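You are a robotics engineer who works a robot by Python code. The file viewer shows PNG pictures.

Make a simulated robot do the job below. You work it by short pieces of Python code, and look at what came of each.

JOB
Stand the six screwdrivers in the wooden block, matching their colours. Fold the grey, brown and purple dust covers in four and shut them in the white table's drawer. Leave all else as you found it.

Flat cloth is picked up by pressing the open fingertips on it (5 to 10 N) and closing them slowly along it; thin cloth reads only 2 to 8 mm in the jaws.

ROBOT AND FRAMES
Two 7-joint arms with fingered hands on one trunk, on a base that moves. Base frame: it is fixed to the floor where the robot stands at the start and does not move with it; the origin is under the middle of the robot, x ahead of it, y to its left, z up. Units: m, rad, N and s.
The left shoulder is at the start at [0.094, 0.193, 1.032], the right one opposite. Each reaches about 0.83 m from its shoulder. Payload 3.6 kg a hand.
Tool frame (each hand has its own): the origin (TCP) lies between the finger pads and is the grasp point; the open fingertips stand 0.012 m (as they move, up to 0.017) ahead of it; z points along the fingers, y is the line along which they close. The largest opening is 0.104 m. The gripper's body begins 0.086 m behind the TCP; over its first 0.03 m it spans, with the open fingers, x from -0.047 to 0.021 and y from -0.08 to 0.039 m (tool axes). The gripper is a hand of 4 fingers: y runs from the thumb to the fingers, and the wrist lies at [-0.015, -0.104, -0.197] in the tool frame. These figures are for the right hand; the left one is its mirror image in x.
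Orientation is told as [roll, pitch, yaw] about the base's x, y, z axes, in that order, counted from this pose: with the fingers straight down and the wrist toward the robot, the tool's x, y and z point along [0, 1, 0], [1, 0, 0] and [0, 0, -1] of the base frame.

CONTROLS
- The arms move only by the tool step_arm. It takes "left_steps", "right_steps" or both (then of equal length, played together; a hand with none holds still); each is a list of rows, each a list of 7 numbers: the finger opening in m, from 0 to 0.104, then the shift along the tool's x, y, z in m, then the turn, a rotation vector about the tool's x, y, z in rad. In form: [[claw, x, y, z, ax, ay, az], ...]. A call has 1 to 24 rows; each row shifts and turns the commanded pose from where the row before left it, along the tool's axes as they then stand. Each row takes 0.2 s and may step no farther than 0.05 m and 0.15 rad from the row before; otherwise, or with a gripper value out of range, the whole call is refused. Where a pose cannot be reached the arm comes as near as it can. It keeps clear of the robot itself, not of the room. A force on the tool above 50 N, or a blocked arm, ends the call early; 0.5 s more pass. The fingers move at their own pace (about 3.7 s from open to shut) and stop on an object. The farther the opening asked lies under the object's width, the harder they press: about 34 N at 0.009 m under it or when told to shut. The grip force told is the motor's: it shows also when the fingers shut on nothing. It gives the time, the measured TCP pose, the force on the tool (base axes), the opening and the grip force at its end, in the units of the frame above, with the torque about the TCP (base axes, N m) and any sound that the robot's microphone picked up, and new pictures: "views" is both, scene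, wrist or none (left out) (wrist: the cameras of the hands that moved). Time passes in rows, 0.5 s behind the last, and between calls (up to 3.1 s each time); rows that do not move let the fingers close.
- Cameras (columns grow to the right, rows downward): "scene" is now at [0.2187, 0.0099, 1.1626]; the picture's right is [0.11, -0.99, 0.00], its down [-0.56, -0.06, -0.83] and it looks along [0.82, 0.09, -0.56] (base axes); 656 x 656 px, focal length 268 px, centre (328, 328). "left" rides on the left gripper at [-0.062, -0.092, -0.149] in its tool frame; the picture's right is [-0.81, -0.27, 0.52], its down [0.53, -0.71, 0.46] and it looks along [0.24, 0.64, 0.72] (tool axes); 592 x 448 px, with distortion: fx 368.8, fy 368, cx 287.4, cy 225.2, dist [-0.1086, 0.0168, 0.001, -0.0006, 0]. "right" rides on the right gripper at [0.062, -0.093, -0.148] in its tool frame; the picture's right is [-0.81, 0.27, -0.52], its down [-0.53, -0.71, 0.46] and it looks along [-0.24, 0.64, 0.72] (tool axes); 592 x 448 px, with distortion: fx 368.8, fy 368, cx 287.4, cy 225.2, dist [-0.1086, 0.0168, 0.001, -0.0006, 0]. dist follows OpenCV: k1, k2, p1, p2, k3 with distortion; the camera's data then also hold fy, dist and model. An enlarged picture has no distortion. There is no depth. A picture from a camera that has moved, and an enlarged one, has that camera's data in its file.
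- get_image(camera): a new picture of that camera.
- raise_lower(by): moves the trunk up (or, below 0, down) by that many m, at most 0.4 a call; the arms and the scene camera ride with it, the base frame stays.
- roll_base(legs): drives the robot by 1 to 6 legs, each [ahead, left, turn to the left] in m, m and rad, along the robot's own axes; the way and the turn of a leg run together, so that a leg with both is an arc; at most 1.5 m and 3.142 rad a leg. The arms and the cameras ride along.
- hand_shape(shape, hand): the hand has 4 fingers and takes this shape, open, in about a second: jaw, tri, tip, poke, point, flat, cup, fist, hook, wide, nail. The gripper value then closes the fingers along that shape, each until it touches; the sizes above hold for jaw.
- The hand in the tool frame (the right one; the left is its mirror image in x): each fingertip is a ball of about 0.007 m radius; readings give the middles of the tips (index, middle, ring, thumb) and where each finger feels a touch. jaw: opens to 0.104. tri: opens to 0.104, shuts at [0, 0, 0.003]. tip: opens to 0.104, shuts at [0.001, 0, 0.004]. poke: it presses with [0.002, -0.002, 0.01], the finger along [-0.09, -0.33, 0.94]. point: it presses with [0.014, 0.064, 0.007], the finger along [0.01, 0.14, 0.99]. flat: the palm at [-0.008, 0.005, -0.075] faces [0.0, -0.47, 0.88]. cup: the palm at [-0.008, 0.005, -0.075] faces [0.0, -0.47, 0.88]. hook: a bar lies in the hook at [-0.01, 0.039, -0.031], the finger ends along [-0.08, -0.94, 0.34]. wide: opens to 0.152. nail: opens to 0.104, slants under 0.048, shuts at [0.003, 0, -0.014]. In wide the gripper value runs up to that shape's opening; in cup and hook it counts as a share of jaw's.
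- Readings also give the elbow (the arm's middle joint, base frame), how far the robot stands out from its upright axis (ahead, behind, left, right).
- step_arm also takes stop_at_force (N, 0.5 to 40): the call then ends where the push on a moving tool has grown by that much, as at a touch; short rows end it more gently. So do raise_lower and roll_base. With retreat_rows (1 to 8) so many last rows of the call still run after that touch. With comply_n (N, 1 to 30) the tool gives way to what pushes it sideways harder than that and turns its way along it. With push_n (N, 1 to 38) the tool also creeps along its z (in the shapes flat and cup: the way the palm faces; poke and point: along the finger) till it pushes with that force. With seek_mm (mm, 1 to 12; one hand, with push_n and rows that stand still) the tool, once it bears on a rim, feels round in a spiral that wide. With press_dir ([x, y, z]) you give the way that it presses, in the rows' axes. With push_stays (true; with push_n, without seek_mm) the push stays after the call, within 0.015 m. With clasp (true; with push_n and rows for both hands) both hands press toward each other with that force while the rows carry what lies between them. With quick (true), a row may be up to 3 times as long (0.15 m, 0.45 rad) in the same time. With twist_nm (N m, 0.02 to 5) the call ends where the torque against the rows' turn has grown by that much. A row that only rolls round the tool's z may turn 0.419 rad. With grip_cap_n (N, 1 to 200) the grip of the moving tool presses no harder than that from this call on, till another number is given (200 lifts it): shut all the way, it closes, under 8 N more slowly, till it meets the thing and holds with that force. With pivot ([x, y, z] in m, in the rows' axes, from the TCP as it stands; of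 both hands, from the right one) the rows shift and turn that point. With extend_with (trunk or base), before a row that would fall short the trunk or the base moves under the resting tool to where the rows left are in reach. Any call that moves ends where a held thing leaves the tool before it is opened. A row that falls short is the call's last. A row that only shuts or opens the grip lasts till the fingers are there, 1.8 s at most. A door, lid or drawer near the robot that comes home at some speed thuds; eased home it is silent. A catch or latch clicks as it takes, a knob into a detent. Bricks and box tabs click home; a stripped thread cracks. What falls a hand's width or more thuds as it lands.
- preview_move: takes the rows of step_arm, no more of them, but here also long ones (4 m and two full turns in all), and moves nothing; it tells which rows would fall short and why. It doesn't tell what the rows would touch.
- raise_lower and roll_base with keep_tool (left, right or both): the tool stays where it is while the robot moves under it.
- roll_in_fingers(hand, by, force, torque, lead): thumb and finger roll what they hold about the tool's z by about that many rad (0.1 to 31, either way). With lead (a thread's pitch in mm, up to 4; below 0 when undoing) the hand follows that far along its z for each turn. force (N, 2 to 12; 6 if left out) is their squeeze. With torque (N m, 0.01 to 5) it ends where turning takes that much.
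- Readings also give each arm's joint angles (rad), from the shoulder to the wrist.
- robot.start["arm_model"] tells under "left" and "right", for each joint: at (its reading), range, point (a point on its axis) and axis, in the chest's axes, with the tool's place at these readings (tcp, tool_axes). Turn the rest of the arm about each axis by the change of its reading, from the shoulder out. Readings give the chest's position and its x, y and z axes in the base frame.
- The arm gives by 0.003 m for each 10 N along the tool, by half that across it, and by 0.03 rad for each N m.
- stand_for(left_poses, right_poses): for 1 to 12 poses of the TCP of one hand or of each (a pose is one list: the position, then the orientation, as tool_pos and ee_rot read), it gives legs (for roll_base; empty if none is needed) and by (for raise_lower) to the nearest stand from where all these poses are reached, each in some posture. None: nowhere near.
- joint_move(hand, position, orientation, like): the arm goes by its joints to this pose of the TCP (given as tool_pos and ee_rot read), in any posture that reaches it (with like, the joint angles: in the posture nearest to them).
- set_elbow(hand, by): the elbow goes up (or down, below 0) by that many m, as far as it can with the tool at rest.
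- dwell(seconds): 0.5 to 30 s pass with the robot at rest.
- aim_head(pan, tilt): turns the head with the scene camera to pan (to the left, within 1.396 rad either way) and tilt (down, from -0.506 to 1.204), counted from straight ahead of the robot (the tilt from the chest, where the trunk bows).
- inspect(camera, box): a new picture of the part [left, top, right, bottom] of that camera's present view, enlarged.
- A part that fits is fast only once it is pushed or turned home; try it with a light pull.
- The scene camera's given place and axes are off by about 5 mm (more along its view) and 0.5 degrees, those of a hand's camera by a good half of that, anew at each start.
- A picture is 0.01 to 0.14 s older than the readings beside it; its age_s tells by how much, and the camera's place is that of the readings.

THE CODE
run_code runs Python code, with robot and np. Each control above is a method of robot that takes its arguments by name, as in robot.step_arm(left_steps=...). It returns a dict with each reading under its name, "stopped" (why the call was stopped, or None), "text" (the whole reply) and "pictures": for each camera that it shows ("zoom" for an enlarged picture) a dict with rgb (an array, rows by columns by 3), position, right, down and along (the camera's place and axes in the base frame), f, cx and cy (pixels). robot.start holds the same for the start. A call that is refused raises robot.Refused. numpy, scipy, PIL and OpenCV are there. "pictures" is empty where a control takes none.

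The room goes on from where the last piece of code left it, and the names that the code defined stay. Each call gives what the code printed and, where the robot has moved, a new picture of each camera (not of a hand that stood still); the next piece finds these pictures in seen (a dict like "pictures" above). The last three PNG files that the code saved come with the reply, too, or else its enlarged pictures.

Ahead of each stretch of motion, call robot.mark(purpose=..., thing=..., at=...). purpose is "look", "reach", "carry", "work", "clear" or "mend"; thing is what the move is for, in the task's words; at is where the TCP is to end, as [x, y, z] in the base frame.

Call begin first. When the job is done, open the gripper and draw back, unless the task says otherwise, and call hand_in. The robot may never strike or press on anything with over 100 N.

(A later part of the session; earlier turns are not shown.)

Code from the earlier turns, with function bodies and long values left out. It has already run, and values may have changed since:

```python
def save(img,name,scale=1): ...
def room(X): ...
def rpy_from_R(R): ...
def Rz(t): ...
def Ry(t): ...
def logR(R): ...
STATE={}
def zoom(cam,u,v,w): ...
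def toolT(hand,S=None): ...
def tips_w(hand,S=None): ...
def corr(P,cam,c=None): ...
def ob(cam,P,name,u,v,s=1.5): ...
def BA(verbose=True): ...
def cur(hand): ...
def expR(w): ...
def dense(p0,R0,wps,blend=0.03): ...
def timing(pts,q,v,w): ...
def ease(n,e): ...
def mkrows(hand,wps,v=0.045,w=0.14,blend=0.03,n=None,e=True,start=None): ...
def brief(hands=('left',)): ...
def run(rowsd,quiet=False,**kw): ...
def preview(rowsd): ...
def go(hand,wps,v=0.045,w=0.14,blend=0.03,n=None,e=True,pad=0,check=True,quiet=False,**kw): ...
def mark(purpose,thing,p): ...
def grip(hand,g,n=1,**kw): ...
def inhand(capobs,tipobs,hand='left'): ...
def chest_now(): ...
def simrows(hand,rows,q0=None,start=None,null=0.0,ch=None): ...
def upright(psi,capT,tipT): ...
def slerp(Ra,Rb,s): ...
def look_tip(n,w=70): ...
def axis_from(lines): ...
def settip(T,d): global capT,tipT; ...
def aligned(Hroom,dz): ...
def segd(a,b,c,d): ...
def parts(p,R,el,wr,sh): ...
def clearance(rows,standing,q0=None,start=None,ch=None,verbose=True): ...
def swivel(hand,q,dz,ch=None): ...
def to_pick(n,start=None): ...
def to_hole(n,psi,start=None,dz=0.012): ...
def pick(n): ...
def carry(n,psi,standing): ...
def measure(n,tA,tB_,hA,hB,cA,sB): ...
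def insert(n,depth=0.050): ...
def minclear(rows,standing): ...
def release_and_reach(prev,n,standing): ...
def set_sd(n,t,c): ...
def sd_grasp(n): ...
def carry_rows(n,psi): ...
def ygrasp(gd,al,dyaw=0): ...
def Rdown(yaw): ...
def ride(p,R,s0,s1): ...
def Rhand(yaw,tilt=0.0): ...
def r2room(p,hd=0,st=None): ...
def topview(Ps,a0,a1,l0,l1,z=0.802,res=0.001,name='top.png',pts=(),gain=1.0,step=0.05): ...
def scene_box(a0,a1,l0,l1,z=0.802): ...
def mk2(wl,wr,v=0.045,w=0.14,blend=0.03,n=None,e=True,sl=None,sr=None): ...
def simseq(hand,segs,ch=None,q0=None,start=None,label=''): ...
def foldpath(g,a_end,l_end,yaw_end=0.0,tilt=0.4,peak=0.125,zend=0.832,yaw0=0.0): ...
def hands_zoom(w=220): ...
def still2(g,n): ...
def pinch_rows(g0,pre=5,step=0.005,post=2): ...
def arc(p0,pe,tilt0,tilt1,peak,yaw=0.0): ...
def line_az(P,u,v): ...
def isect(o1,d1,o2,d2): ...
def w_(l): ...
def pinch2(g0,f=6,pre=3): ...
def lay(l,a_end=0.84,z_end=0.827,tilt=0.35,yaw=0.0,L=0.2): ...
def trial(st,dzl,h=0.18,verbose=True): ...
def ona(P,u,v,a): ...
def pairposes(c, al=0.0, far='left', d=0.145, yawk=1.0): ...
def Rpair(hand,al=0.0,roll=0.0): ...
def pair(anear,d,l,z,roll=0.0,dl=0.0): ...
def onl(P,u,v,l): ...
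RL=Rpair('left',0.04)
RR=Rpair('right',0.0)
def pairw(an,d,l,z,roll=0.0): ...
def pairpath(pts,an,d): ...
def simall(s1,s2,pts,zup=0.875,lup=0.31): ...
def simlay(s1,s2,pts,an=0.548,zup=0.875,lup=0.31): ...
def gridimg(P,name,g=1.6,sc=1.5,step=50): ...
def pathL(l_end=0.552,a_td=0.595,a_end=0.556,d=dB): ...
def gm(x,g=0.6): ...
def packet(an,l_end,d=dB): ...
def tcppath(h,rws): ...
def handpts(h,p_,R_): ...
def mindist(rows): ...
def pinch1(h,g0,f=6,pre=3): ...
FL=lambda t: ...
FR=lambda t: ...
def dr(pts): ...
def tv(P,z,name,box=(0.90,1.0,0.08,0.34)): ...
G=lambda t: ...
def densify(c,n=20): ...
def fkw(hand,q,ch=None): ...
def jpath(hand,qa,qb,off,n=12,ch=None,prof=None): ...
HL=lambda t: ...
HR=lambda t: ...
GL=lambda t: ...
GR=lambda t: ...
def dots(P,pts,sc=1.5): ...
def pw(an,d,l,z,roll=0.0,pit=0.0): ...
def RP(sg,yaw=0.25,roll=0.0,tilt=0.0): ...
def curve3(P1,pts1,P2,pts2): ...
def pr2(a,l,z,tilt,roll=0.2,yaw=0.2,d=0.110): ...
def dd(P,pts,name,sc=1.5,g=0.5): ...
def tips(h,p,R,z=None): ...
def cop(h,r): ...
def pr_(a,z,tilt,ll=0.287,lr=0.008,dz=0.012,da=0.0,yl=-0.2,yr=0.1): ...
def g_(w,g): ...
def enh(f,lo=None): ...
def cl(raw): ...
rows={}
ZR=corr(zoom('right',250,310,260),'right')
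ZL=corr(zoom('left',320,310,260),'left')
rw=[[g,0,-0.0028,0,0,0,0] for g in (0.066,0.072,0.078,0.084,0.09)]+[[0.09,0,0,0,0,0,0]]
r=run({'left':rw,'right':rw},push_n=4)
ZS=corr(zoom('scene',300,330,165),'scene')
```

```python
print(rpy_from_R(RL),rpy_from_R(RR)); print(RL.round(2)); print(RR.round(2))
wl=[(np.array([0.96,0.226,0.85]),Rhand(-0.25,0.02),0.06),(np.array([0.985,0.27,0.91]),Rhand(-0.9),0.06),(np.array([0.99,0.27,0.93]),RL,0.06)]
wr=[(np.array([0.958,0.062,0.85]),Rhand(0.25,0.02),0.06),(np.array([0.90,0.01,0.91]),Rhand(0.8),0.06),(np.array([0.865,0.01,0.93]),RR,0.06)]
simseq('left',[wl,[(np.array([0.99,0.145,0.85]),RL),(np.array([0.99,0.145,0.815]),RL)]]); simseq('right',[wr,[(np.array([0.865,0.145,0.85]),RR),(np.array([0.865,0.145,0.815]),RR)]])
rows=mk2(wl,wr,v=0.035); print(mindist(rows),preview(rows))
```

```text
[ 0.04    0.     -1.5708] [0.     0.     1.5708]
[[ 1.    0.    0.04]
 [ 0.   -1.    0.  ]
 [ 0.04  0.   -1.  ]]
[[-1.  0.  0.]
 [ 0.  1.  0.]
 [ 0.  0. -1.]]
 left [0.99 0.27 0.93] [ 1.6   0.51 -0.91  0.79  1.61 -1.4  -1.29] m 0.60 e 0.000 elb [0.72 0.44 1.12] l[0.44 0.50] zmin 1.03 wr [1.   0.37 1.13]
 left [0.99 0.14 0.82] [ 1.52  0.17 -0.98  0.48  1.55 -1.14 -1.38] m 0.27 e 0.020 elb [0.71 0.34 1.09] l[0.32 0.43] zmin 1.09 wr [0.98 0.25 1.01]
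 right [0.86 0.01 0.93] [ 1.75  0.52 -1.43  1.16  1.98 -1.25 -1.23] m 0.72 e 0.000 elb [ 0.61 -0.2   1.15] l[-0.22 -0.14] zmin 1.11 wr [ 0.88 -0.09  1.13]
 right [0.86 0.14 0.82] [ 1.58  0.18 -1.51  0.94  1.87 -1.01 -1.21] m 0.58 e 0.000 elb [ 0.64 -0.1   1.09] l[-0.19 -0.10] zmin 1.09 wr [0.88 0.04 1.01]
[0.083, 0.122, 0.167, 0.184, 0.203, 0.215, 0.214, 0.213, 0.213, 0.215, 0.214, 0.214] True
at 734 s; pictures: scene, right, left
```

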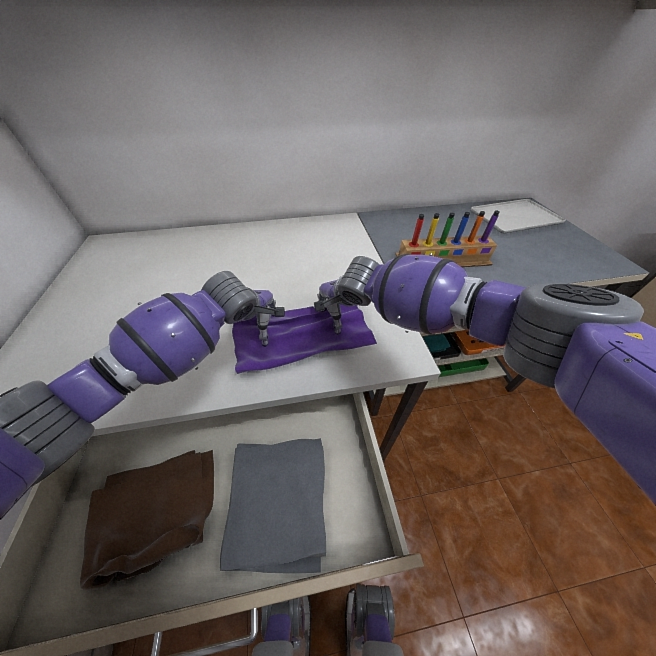

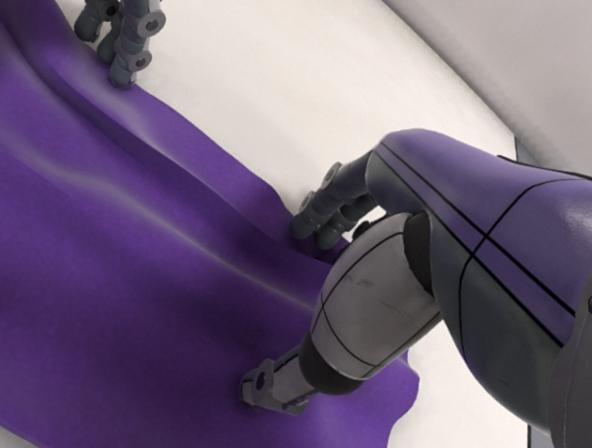

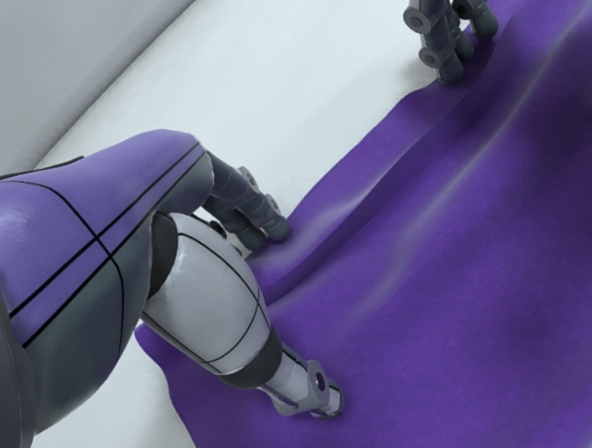

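```python
r=robot.get_image(camera='scene'); print(r['text'][:1200])
ZS=corr(zoom('scene',300,330,165),'scene'); save(gm(ZS['rgb'],0.6),'zs.png',1.7)
```

```text
taken
at 734 s; pictures: zs.png
```

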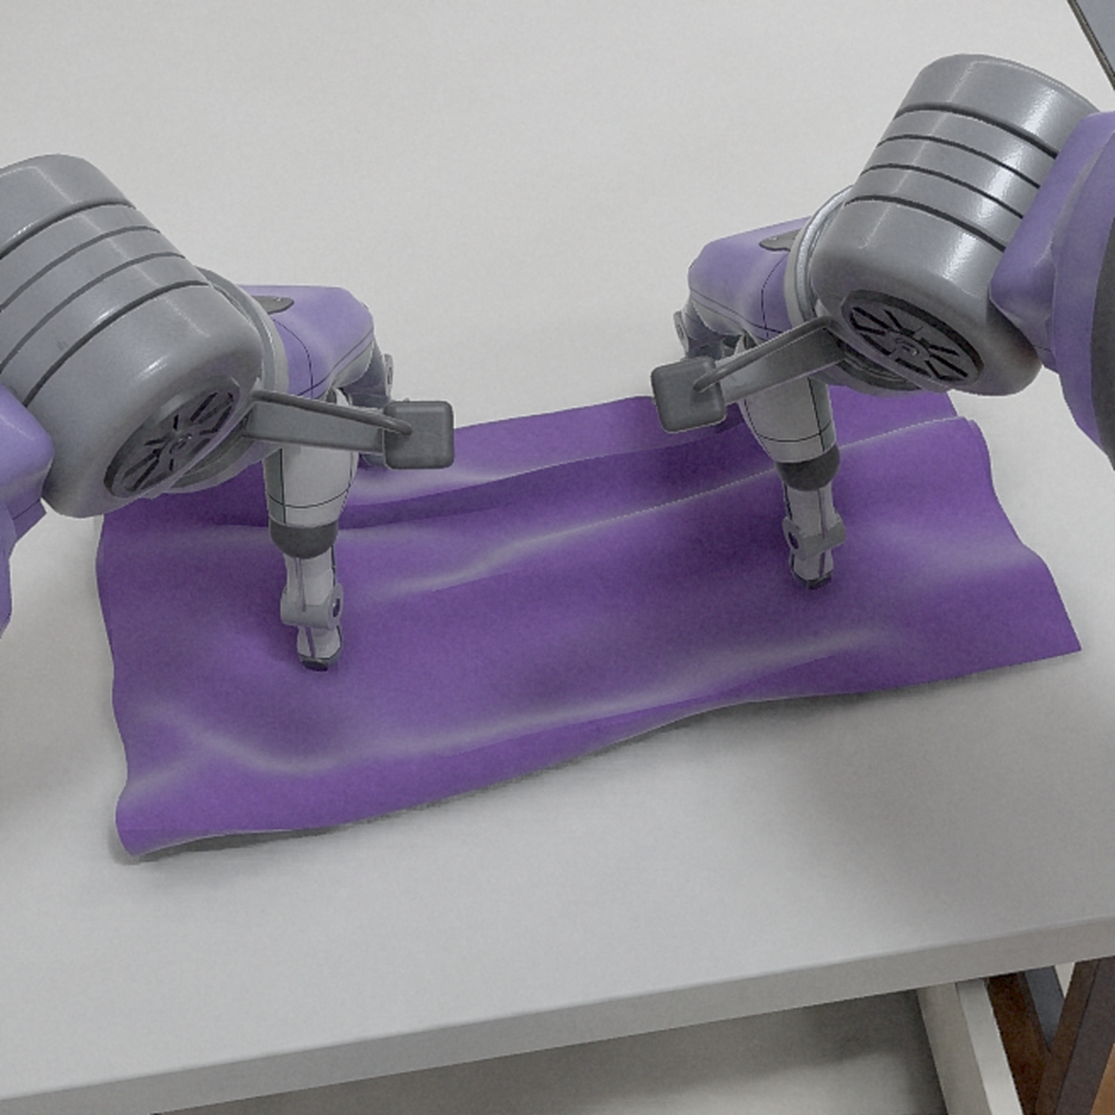

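```python
mark('reach','purple dust cover',[0.975,0.27,0.93])
wl=[(np.array([0.959,0.225,0.85]),Rhand(-0.22,0.02),0.095),(np.array([0.975,0.27,0.91]),Rhand(-0.9),0.06),(np.array([0.975,0.28,0.93]),Ry(-0.04)@Rhand(-1.45),0.06)]
wr=[(np.array([0.96,0.064,0.85]),Rhand(0.22,0.02),0.095),(np.array([0.90,0.0,0.91]),Rhand(0.8),0.06),(np.array([0.86,-0.01,0.93]),RR,0.06)]
rows=mk2(wl,wr,v=0.035,blend=0.02)
for h in rows: rows[h]=[[0.095,0,0,0,0,0,0]]*2+rows[h]
r=run(rows)
S,Z=scene_box(0.80,1.06,-0.06,0.35)
topview([S,Z],0.78,1.06,-0.06,0.35,z=0.806,res=0.0004,name='t1.png',gain=1.6,step=0.02)
```

```text
left p [0.9754 0.2796 0.9295] rpy [ 0.04  -0.004 -1.455] F [ 0.2  0.7 -0.6] w 0.0605 gf 0.0 q [1.497, 0.616, -0.85, 1.037, 1.56, -1.34, -1.082] elb [0.7  0.48 1.1 ]
right p [ 0.8601 -0.0094  0.9286] rpy [ 0.002 -0.005  1.568] F [ 0.2  0.1 -0.8] w 0.0608 gf 0.1 q [1.726, 0.565, -1.393, 1.175, 1.969, -1.278, -1.258] elb [ 0.6  -0.21  1.15]
at 738 s; pictures: scene, right, left, t1.png
```

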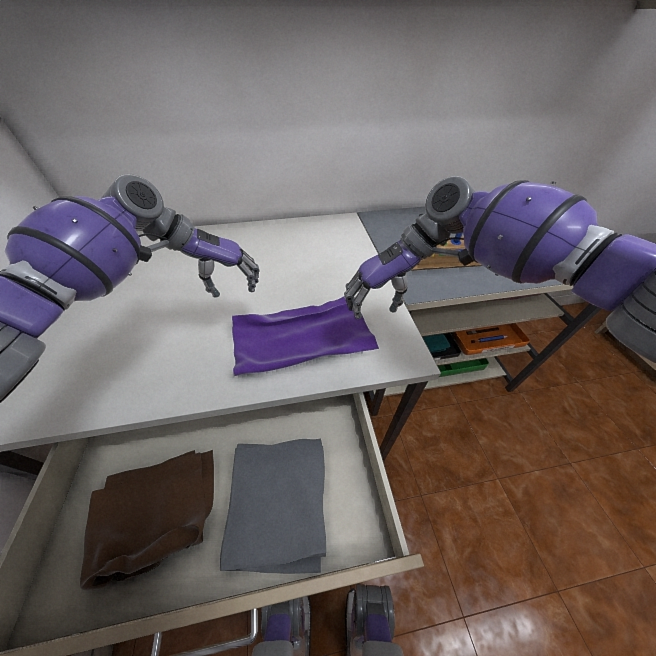

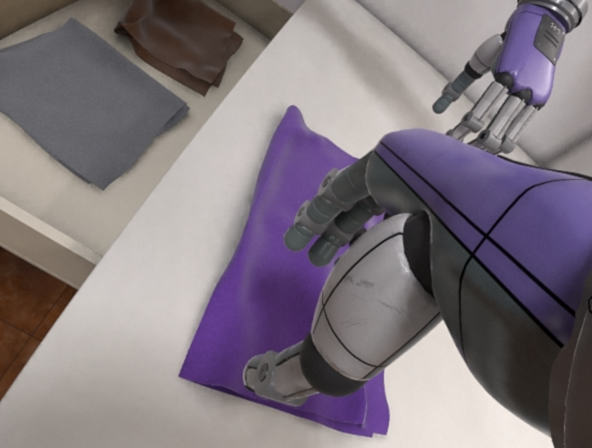

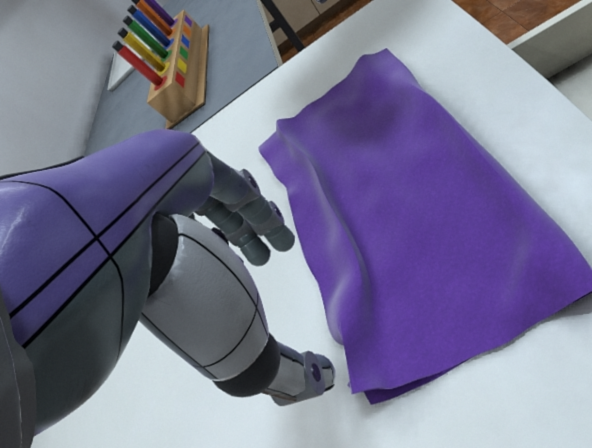

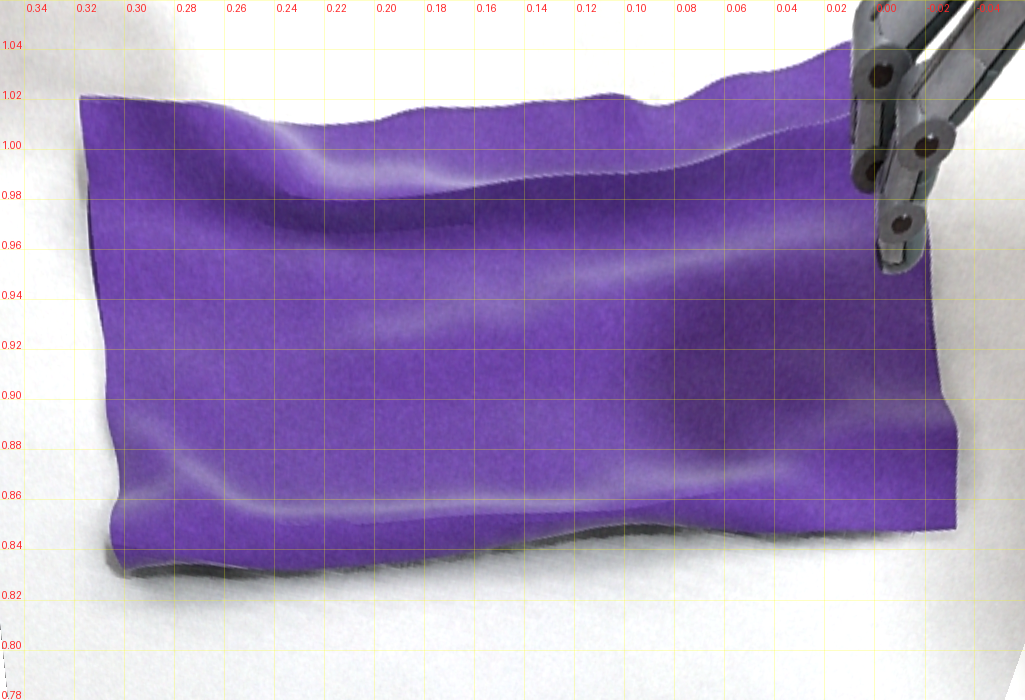

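```python
ZL=corr(zoom('left',425,225,480),'left'); ZR=corr(zoom('right',290,280,450),'right')
topview([ZL],0.78,1.06,-0.06,0.35,z=0.806,res=0.0004,name='t1.png',gain=1.7,step=0.02)
topview([ZR],0.78,1.06,-0.06,0.35,z=0.806,res=0.0004,name='t2.png',gain=1.5,step=0.02)
Z3=zoom('right',330,400,150); Z4=zoom('left',375,365,130)
save(np.hstack([gm(Z4['rgb'],0.6),gm(Z3['rgb'],0.6)]),'z.png',1.0)
```

```text
at 738 s; pictures: t1.png, t2.png, z.png
```

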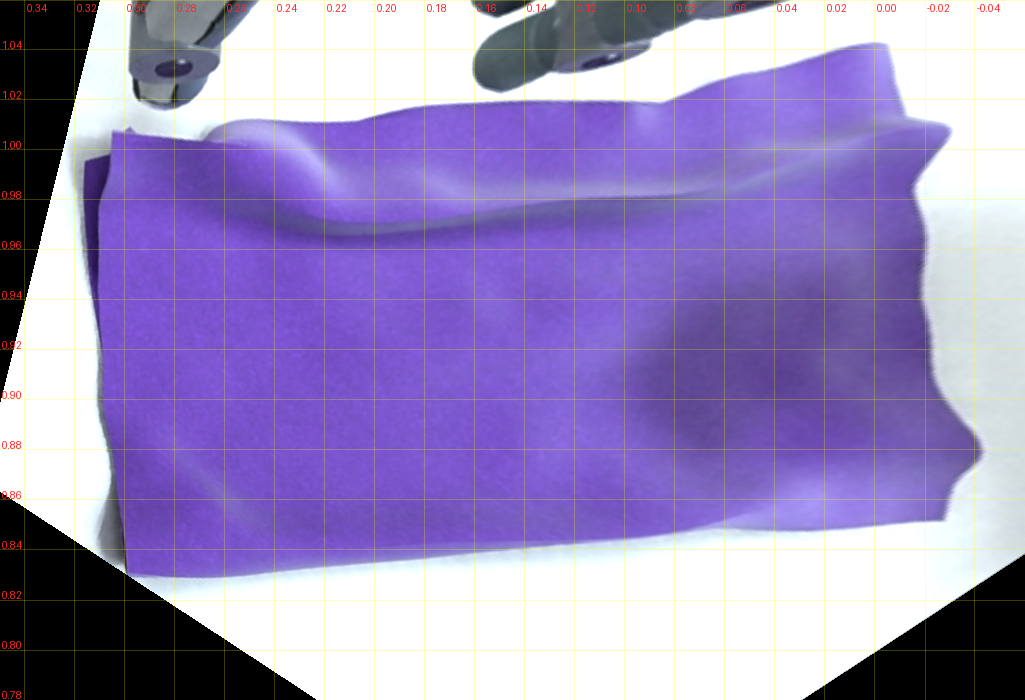

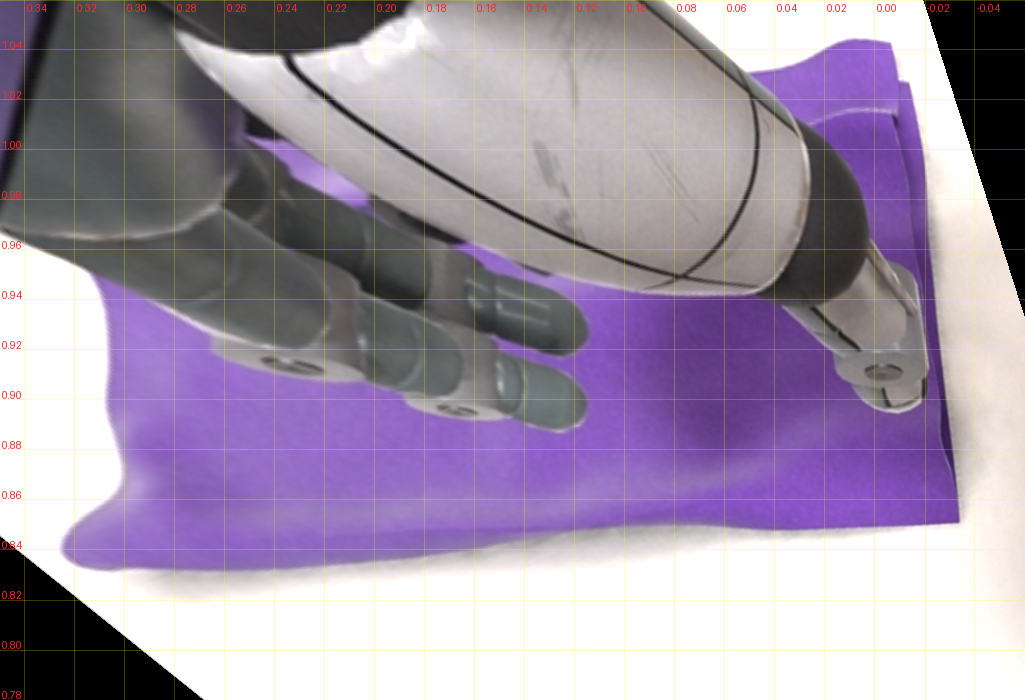

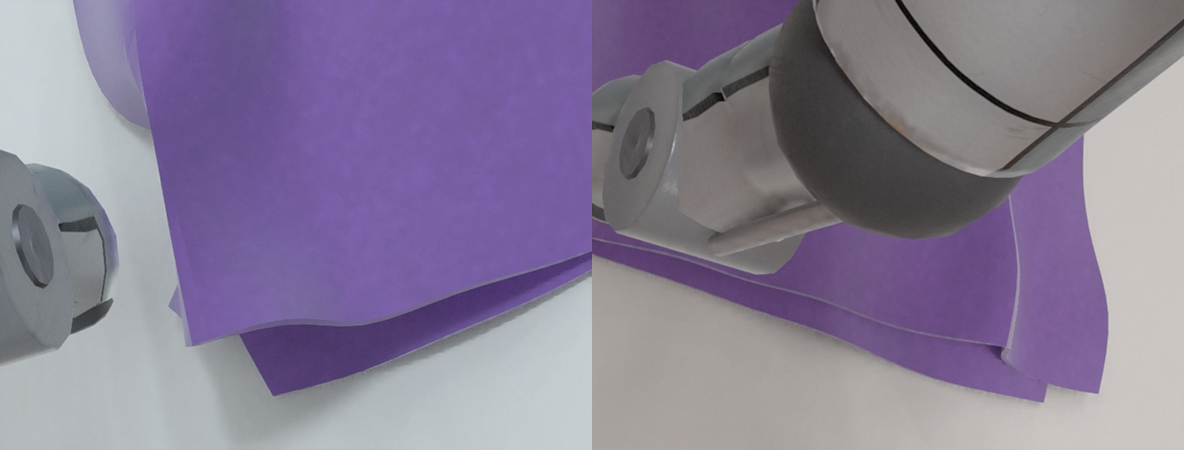

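```python
pF=np.array([0.977,0.148,0.822]); pN=np.array([0.864,0.1385,0.822])
RF=Rz(0.085)@RL; RN=Rz(0.085)@RR
wl=[(pF+[0,0.02,0.06],RF,0.05),(pF,RF,0.05)]; wr=[(pN+[0,-0.02,0.06],RN,0.05),(pN,RN,0.05)]
simseq('left',[wl+[(pF-[0,0,0.01],RF)]]); simseq('right',[wr])
rows=mk2(wl,wr,v=0.035,blend=0.025); print(mindist(rows),preview(rows))
RF2=Ry(-0.10)@Rhand(-1.42)
simseq('left',[[(pF+[0,0.02,0.06],RF2,0.05),(pF-[0,0,0.01],RF2,0.05)]])
```

```text
left [0.98 0.15 0.81] [ 1.49  0.18 -0.92  0.52  1.48 -1.1  -1.29] m 0.49 e 0.000 elb [0.71 0.35 1.08] l[0.35 0.46] zmin 1.08 wr [0.98 0.25 1.01]
 right [0.86 0.14 0.82] [ 1.58  0.17 -1.47  0.9   1.88 -1.1  -1.31] m 0.57 e 0.000 elb [ 0.64 -0.09  1.09] l[-0.19 -0.09] zmin 1.09 wr [0.89 0.04 1.02]
[0.204, 0.15, 0.108, 0.093, 0.092, 0.086, 0.084] True
 left [0.98 0.15 0.81] [ 1.41  0.28 -0.94  0.77  1.41 -1.   -1.11] m 0.68 e 0.000 elb [0.7  0.38 1.06] l[0.38 0.47] zmin 1.06 wr [0.96 0.25 1.01]
at 738 s; pictures: scene
```

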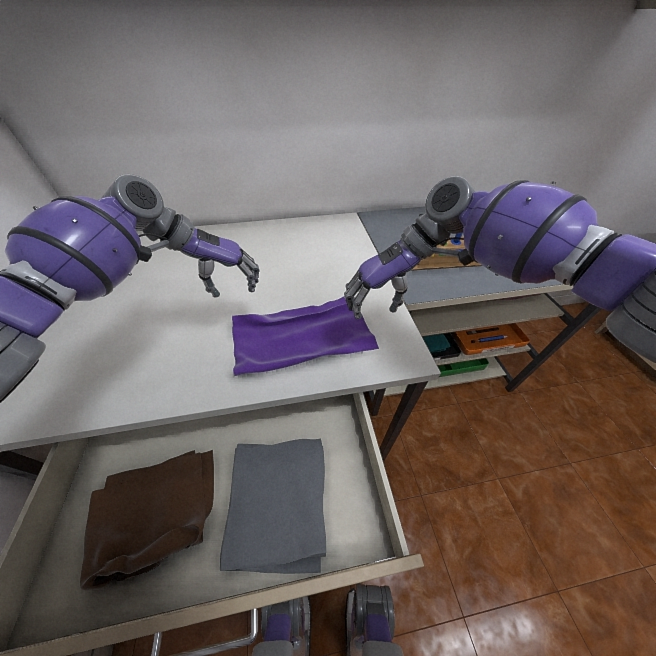

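```python
mark('reach','purple dust cover',pF-[0,0,0.008])
r=run(rows)
B0={h:(room(r[h+'_wrist_force']),room(r[h+'_moment'])) for h in ('left','right')}
def cop2(h,r):
    F=room(r[h+'_wrist_force'])-B0[h][0]; M=room(r[h+'_moment'])-B0[h][1]; R=cur(h)[1]; Ft=R.T@F; Mt=R.T@M
    return h,'F',Ft.round(1).tolist(),'cop x,y',round(float(-(Mt[1]-0.01*Ft[0])/Ft[2]),3),round(float((Mt[0]+0.01*Ft[1])/Ft[2]),3)
rw=[[0.05,0,0,0.002,0,0,0]]*3+[[0.05,0,0,0,0,0,0]]*3
r=run({'left':rw,'right':rw},push_n=8,grip_cap_n=200)
print(cop2('left',r),cop2('right',r))
S,Z=scene_box(0.80,1.06,-0.06,0.35)
topview([S,Z],0.78,1.06,-0.06,0.35,z=0.806,res=0.0004,name='t1.png',gain=1.6,step=0.02)
```

```text
left p [0.9773 0.1478 0.8211] rpy [ 0.04  -0.002 -1.487] F [-0.1  0.7 -0.1] w 0.0495 gf 0.1 q [1.489, 0.209, -0.937, 0.581, 1.485, -1.107, -1.246] elb [0.71 0.35 1.08]
right p [0.8647 0.1373 0.8218] rpy [-0.     0.007  1.657] F [ 0.4  0.4 -0.4] w 0.0491 gf 0.0 q [1.58, 0.168, -1.463, 0.901, 1.857, -1.108, -1.304] elb [ 0.64 -0.09  1.09]
left p [0.978  0.1468 0.813 ] rpy [ 0.042 -0.005 -1.487] F [-0.5  1.9  7.9] w 0.0499 gf 0.0 q [1.497, 0.171, -0.922, 0.492, 1.494, -1.096, -1.309] elb [0.71 0.34 1.08]
right p [0.8647 0.1376 0.813 ] rpy [-0.002  0.002  1.655] F [-0.6 -0.1  8.2] w 0.0499 gf 0.1 q [1.56, 0.152, -1.452, 0.86, 1.855, -1.107, -1.335] elb [ 0.64 -0.09  1.09]
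('left', 'F', [-0.0, -1.2, -8.0], 'cop x,y', -0.009, 0.011) ('right', 'F', [1.0, -0.4, -8.6], 'cop x,y', -0.007, 0.012)
at 743 s; pictures: scene, right, left, t1.png
```

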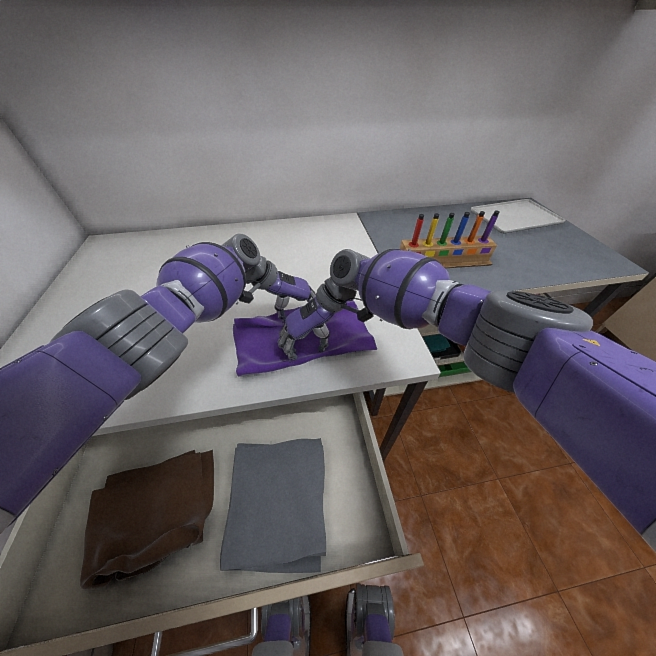

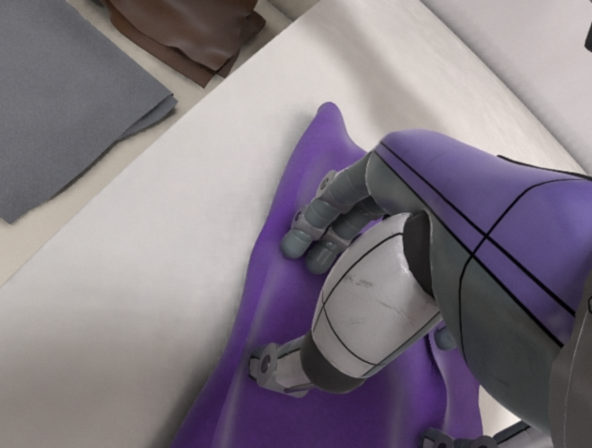

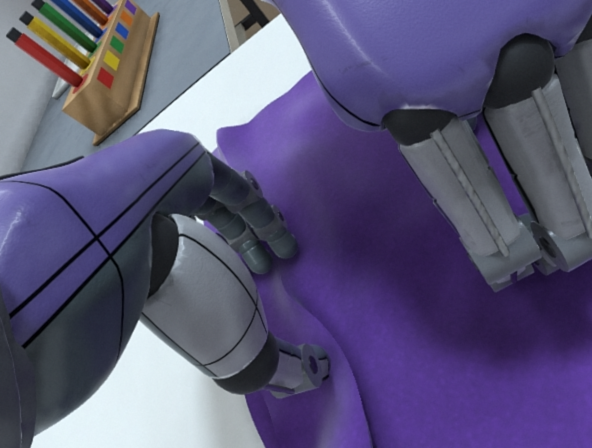

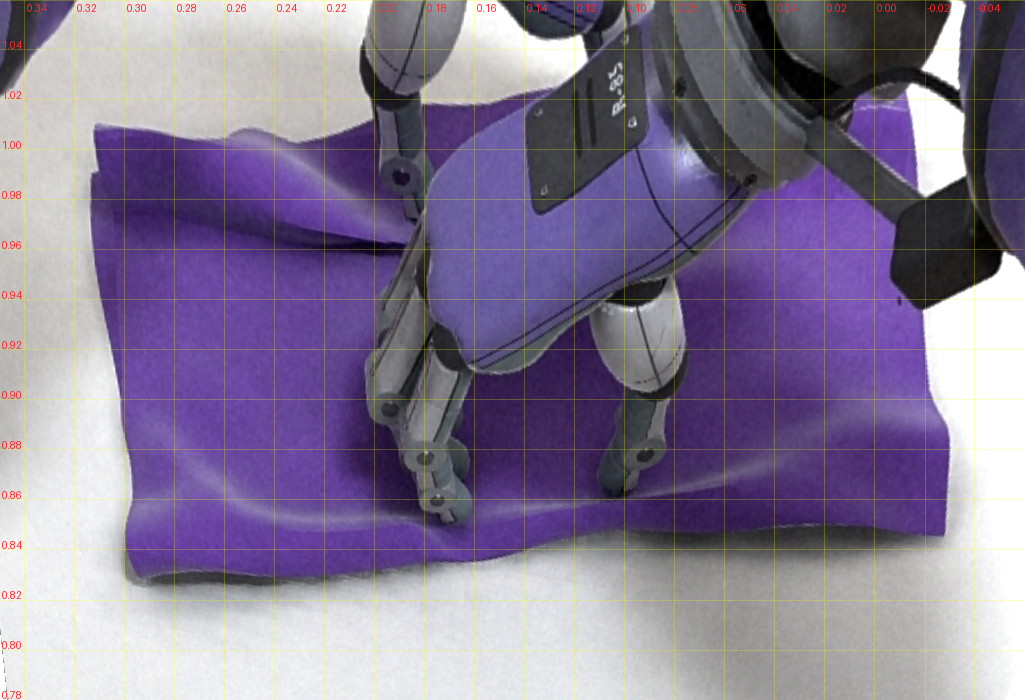

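```python
r=pinch2(0.05,f=8,pre=1)
print(STATE['left_fingertips'],STATE['right_fingertips'])
S,Z=scene_box(0.80,1.06,-0.06,0.35)
topview([S,Z],0.78,1.06,-0.06,0.35,z=0.806,res=0.0004,name='t1.png',gain=1.6,step=0.02)
ZR=corr(zoom('right',340,330,320),'right'); ZL=corr(zoom('left',300,300,300),'left')
save(np.hstack([gm(ZL['rgb'],0.6),gm(ZR['rgb'],0.6)]),'z.png',1.2)
```

```text
left p [0.9774 0.1466 0.8129] rpy [ 0.042 -0.005 -1.487] F [-1.6  1.3  9. ] w 0.0 gf 33.6 q [1.496, 0.173, -0.922, 0.499, 1.492, -1.096, -1.304] elb [0.71 0.34 1.08]
right p [0.8652 0.1374 0.8145] rpy [-0.002  0.007  1.657] F [ 0.6 -1.   9.1] w 0.0 gf 33.8 q [1.566, 0.15, -1.452, 0.859, 1.854, -1.11, -1.332] elb [ 0.64 -0.09  1.09]
None None 746.2
[[-0.0063, 0.0066, 0.003], [0.0109, 0.0029, 0.0037], [0.0287, 0.0006, -0.0004], [-0.0012, -0.0079, 0.0016]] [[0.0059, -0.0012, 0.0032], [-0.0111, 0.0008, 0.0039], [-0.0273, 0.0014, 0.0008], [-0.001, -0.0141, 0.0029]]
at 747 s; pictures: scene, right, left, t1.png, z.png
```

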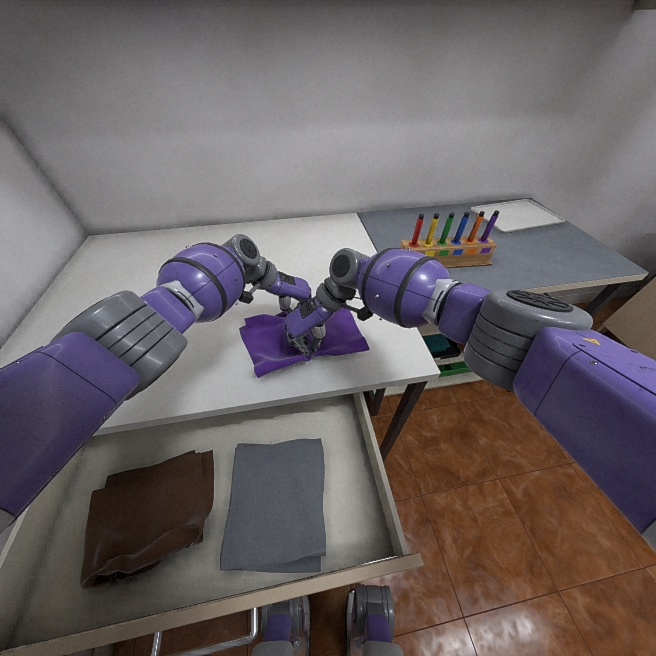

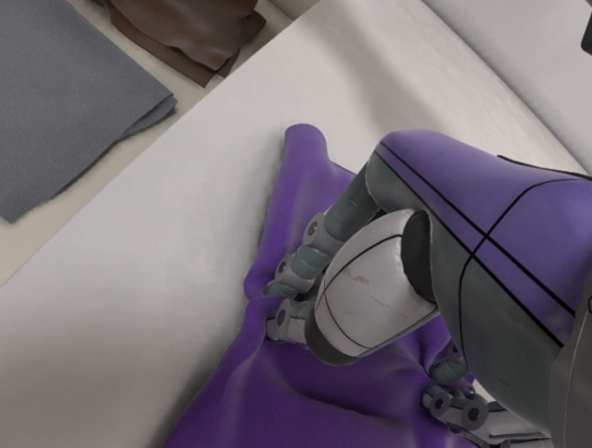

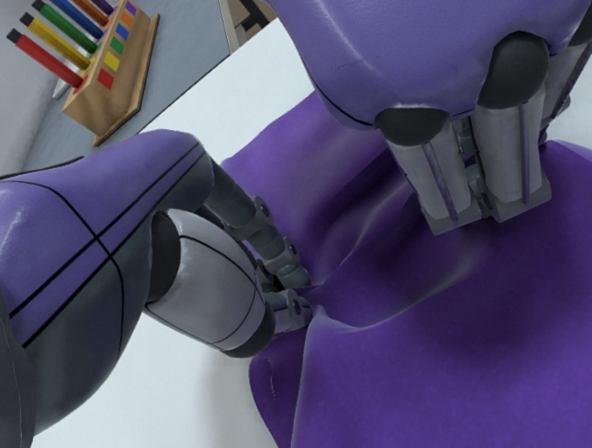

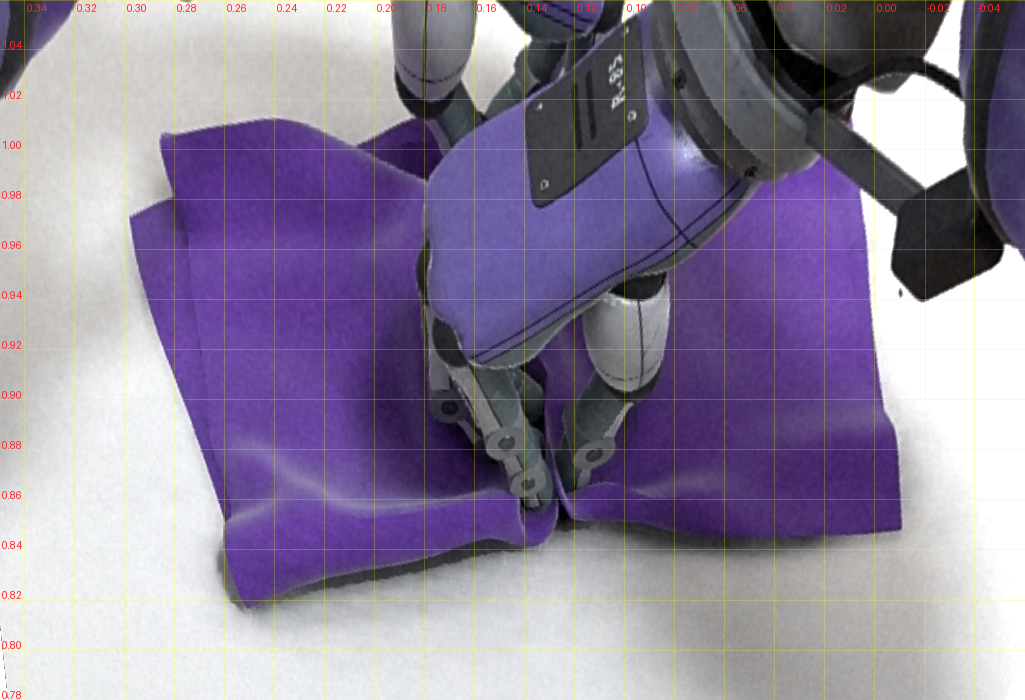

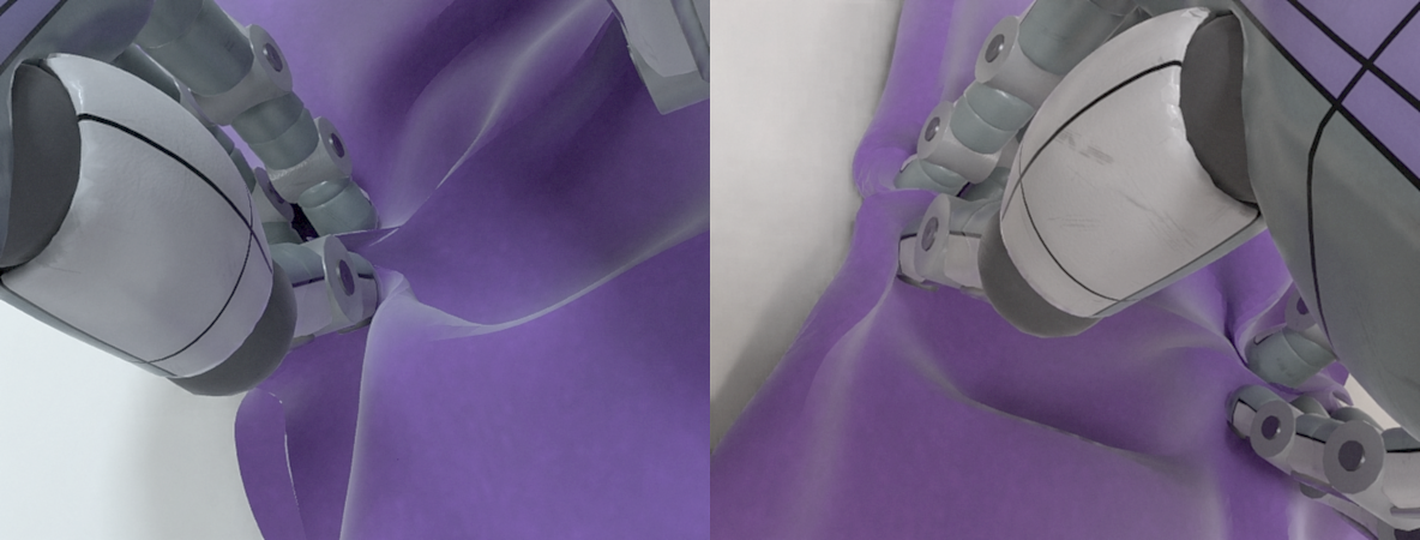

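```python
mark('carry','purple dust cover',[0.975,0.148,0.885])
wl=[(np.array([0.972,0.147,0.885]),RF,0.0)]; wr=[(np.array([0.857,0.1375,0.885]),RN,0.0)]
rows=mk2(wl,wr,v=0.025); r=run(rows)
ZS=corr(zoom('scene',305,325,160),'scene'); save(gm(ZS['rgb'],0.6),'zs.png',1.5)
ZR=corr(zoom('right',320,330,400),'right'); ZL=corr(zoom('left',330,310,360),'left')
save(np.hstack([gm(ZL['rgb'],0.6),gm(ZR['rgb'],0.6)]),'z.png',1.2)
```

```text
left p [0.9726 0.1468 0.8802] rpy [ 0.037  0.011 -1.485] F [-1.3  0.6 -0.5] w 0.0 gf 33.4 q [1.515, 0.305, -0.932, 0.843, 1.433, -1.203, -1.031] elb [0.71 0.38 1.09]
right p [0.8565 0.1369 0.8807] rpy [-0.002  0.     1.657] F [ 1.6  0.3 -0.5] w 0.0 gf 34.6 q [1.646, 0.26, -1.419, 1.115, 1.829, -1.155, -1.143] elb [ 0.64 -0.12  1.11]
at 749 s; pictures: scene, right, left, zs.png, z.png
```

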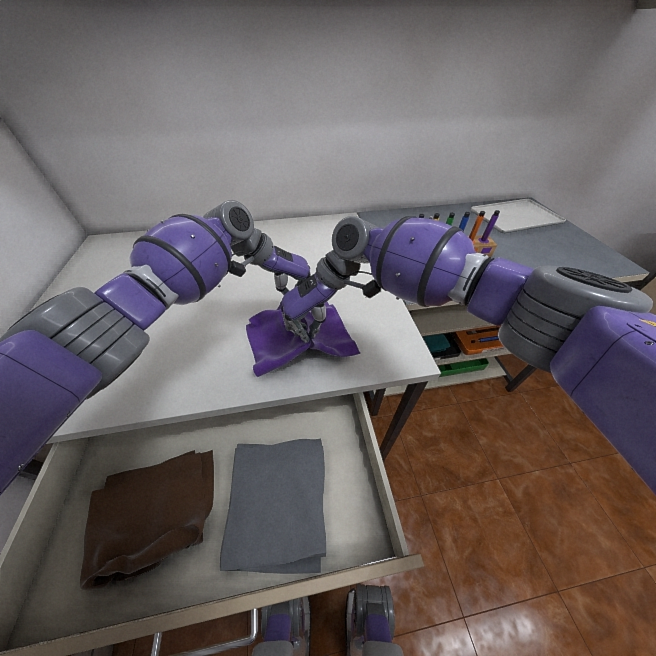

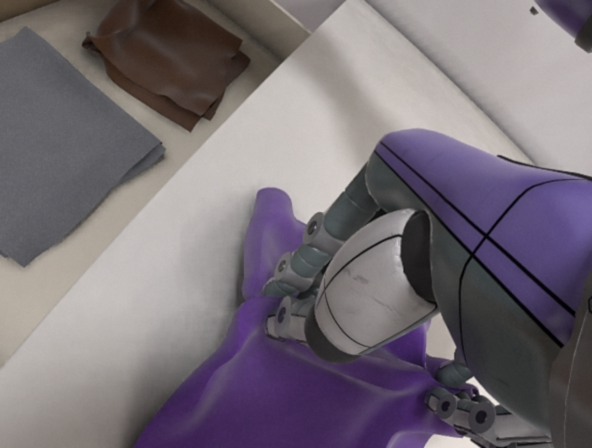

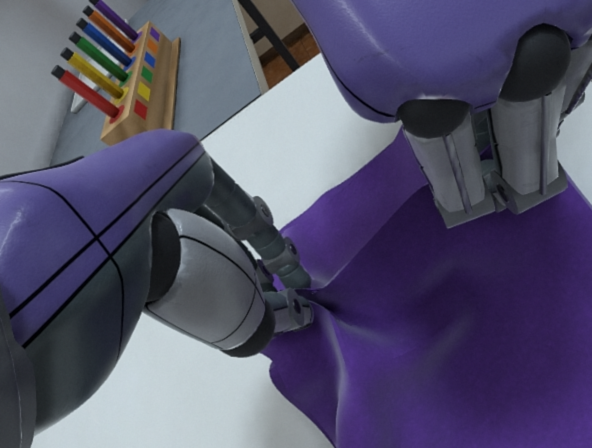

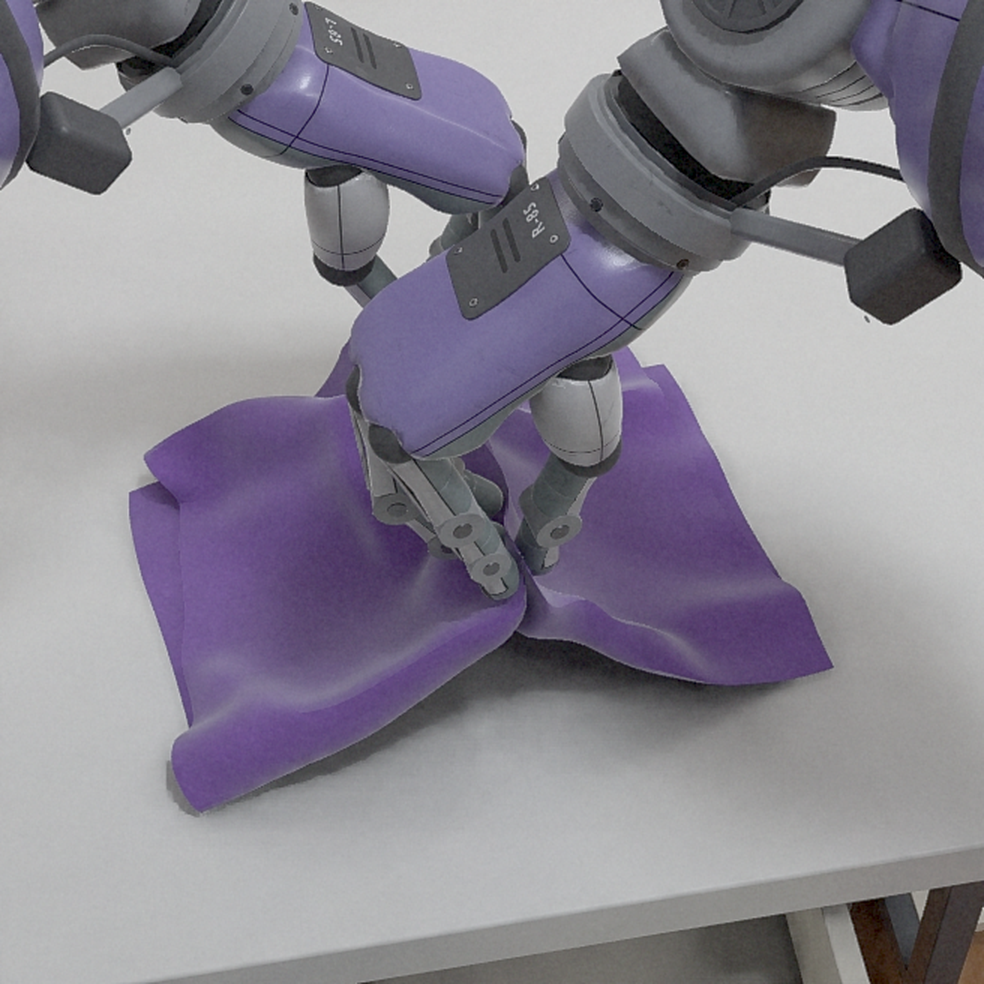

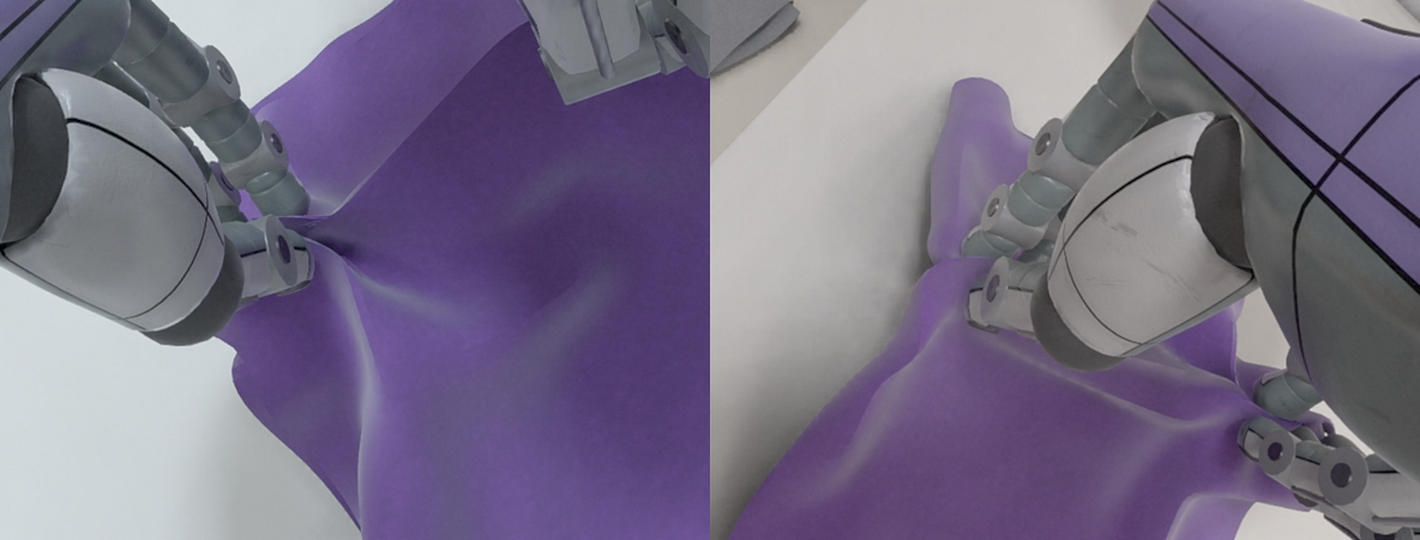

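```python
mark('carry','purple dust cover',[0.94,0.135,1.01])
RF1=Rz(0.04)@RL; RN1=Rz(0.04)@RR
wl=[(np.array([0.94,0.135,1.01]),RF1,0.0)]; wr=[(np.array([0.826,0.130,1.01]),RN1,0.0)]
simseq('left',[wl]); simseq('right',[wr])
rows=mk2(wl,wr,v=0.03); assert preview(rows); r=run(rows)
ZS=corr(zoom('scene',310,320,160),'scene'); save(gm(ZS['rgb'],0.6),'zs.png',1.5)
ZR=corr(zoom('right',320,330,400),'right'); ZL=corr(zoom('left',370,310,360),'left')
save(np.hstack([gm(ZL['rgb'],0.6),gm(ZR['rgb'],0.6)]),'z.png',1.2)
```

```text
left [0.94 0.14 1.01] [ 1.64  0.41 -0.9   1.19  1.47 -1.4  -0.75] m 0.61 e 0.000 elb [0.72 0.41 1.13] l[0.40 0.41] zmin 1.10 wr [0.94 0.24 1.21]
 right [0.83 0.13 1.01] [ 1.84  0.41 -1.36  1.45  1.87 -1.24 -0.82] m 0.73 e 0.000 elb [ 0.63 -0.17  1.17] l[-0.17 -0.14] zmin 1.13 wr [0.85 0.03 1.21]
left p [0.9399 0.1361 1.0097] rpy [ 0.044 -0.005 -1.523] F [-0.5  0.5 -0.6] w 0.0 gf 33.5 q [1.641, 0.422, -0.918, 1.208, 1.477, -1.379, -0.738] elb [0.72 0.42 1.13]
right p [0.8262 0.1299 1.0087] rpy [ 0.007 -0.     1.613] F [ 0.5  0.1 -0.8] w 0.0 gf 33.8 q [1.843, 0.41, -1.372, 1.445, 1.887, -1.239, -0.827] elb [ 0.63 -0.17  1.18]
at 752 s; pictures: scene, right, left, zs.png, z.png
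```

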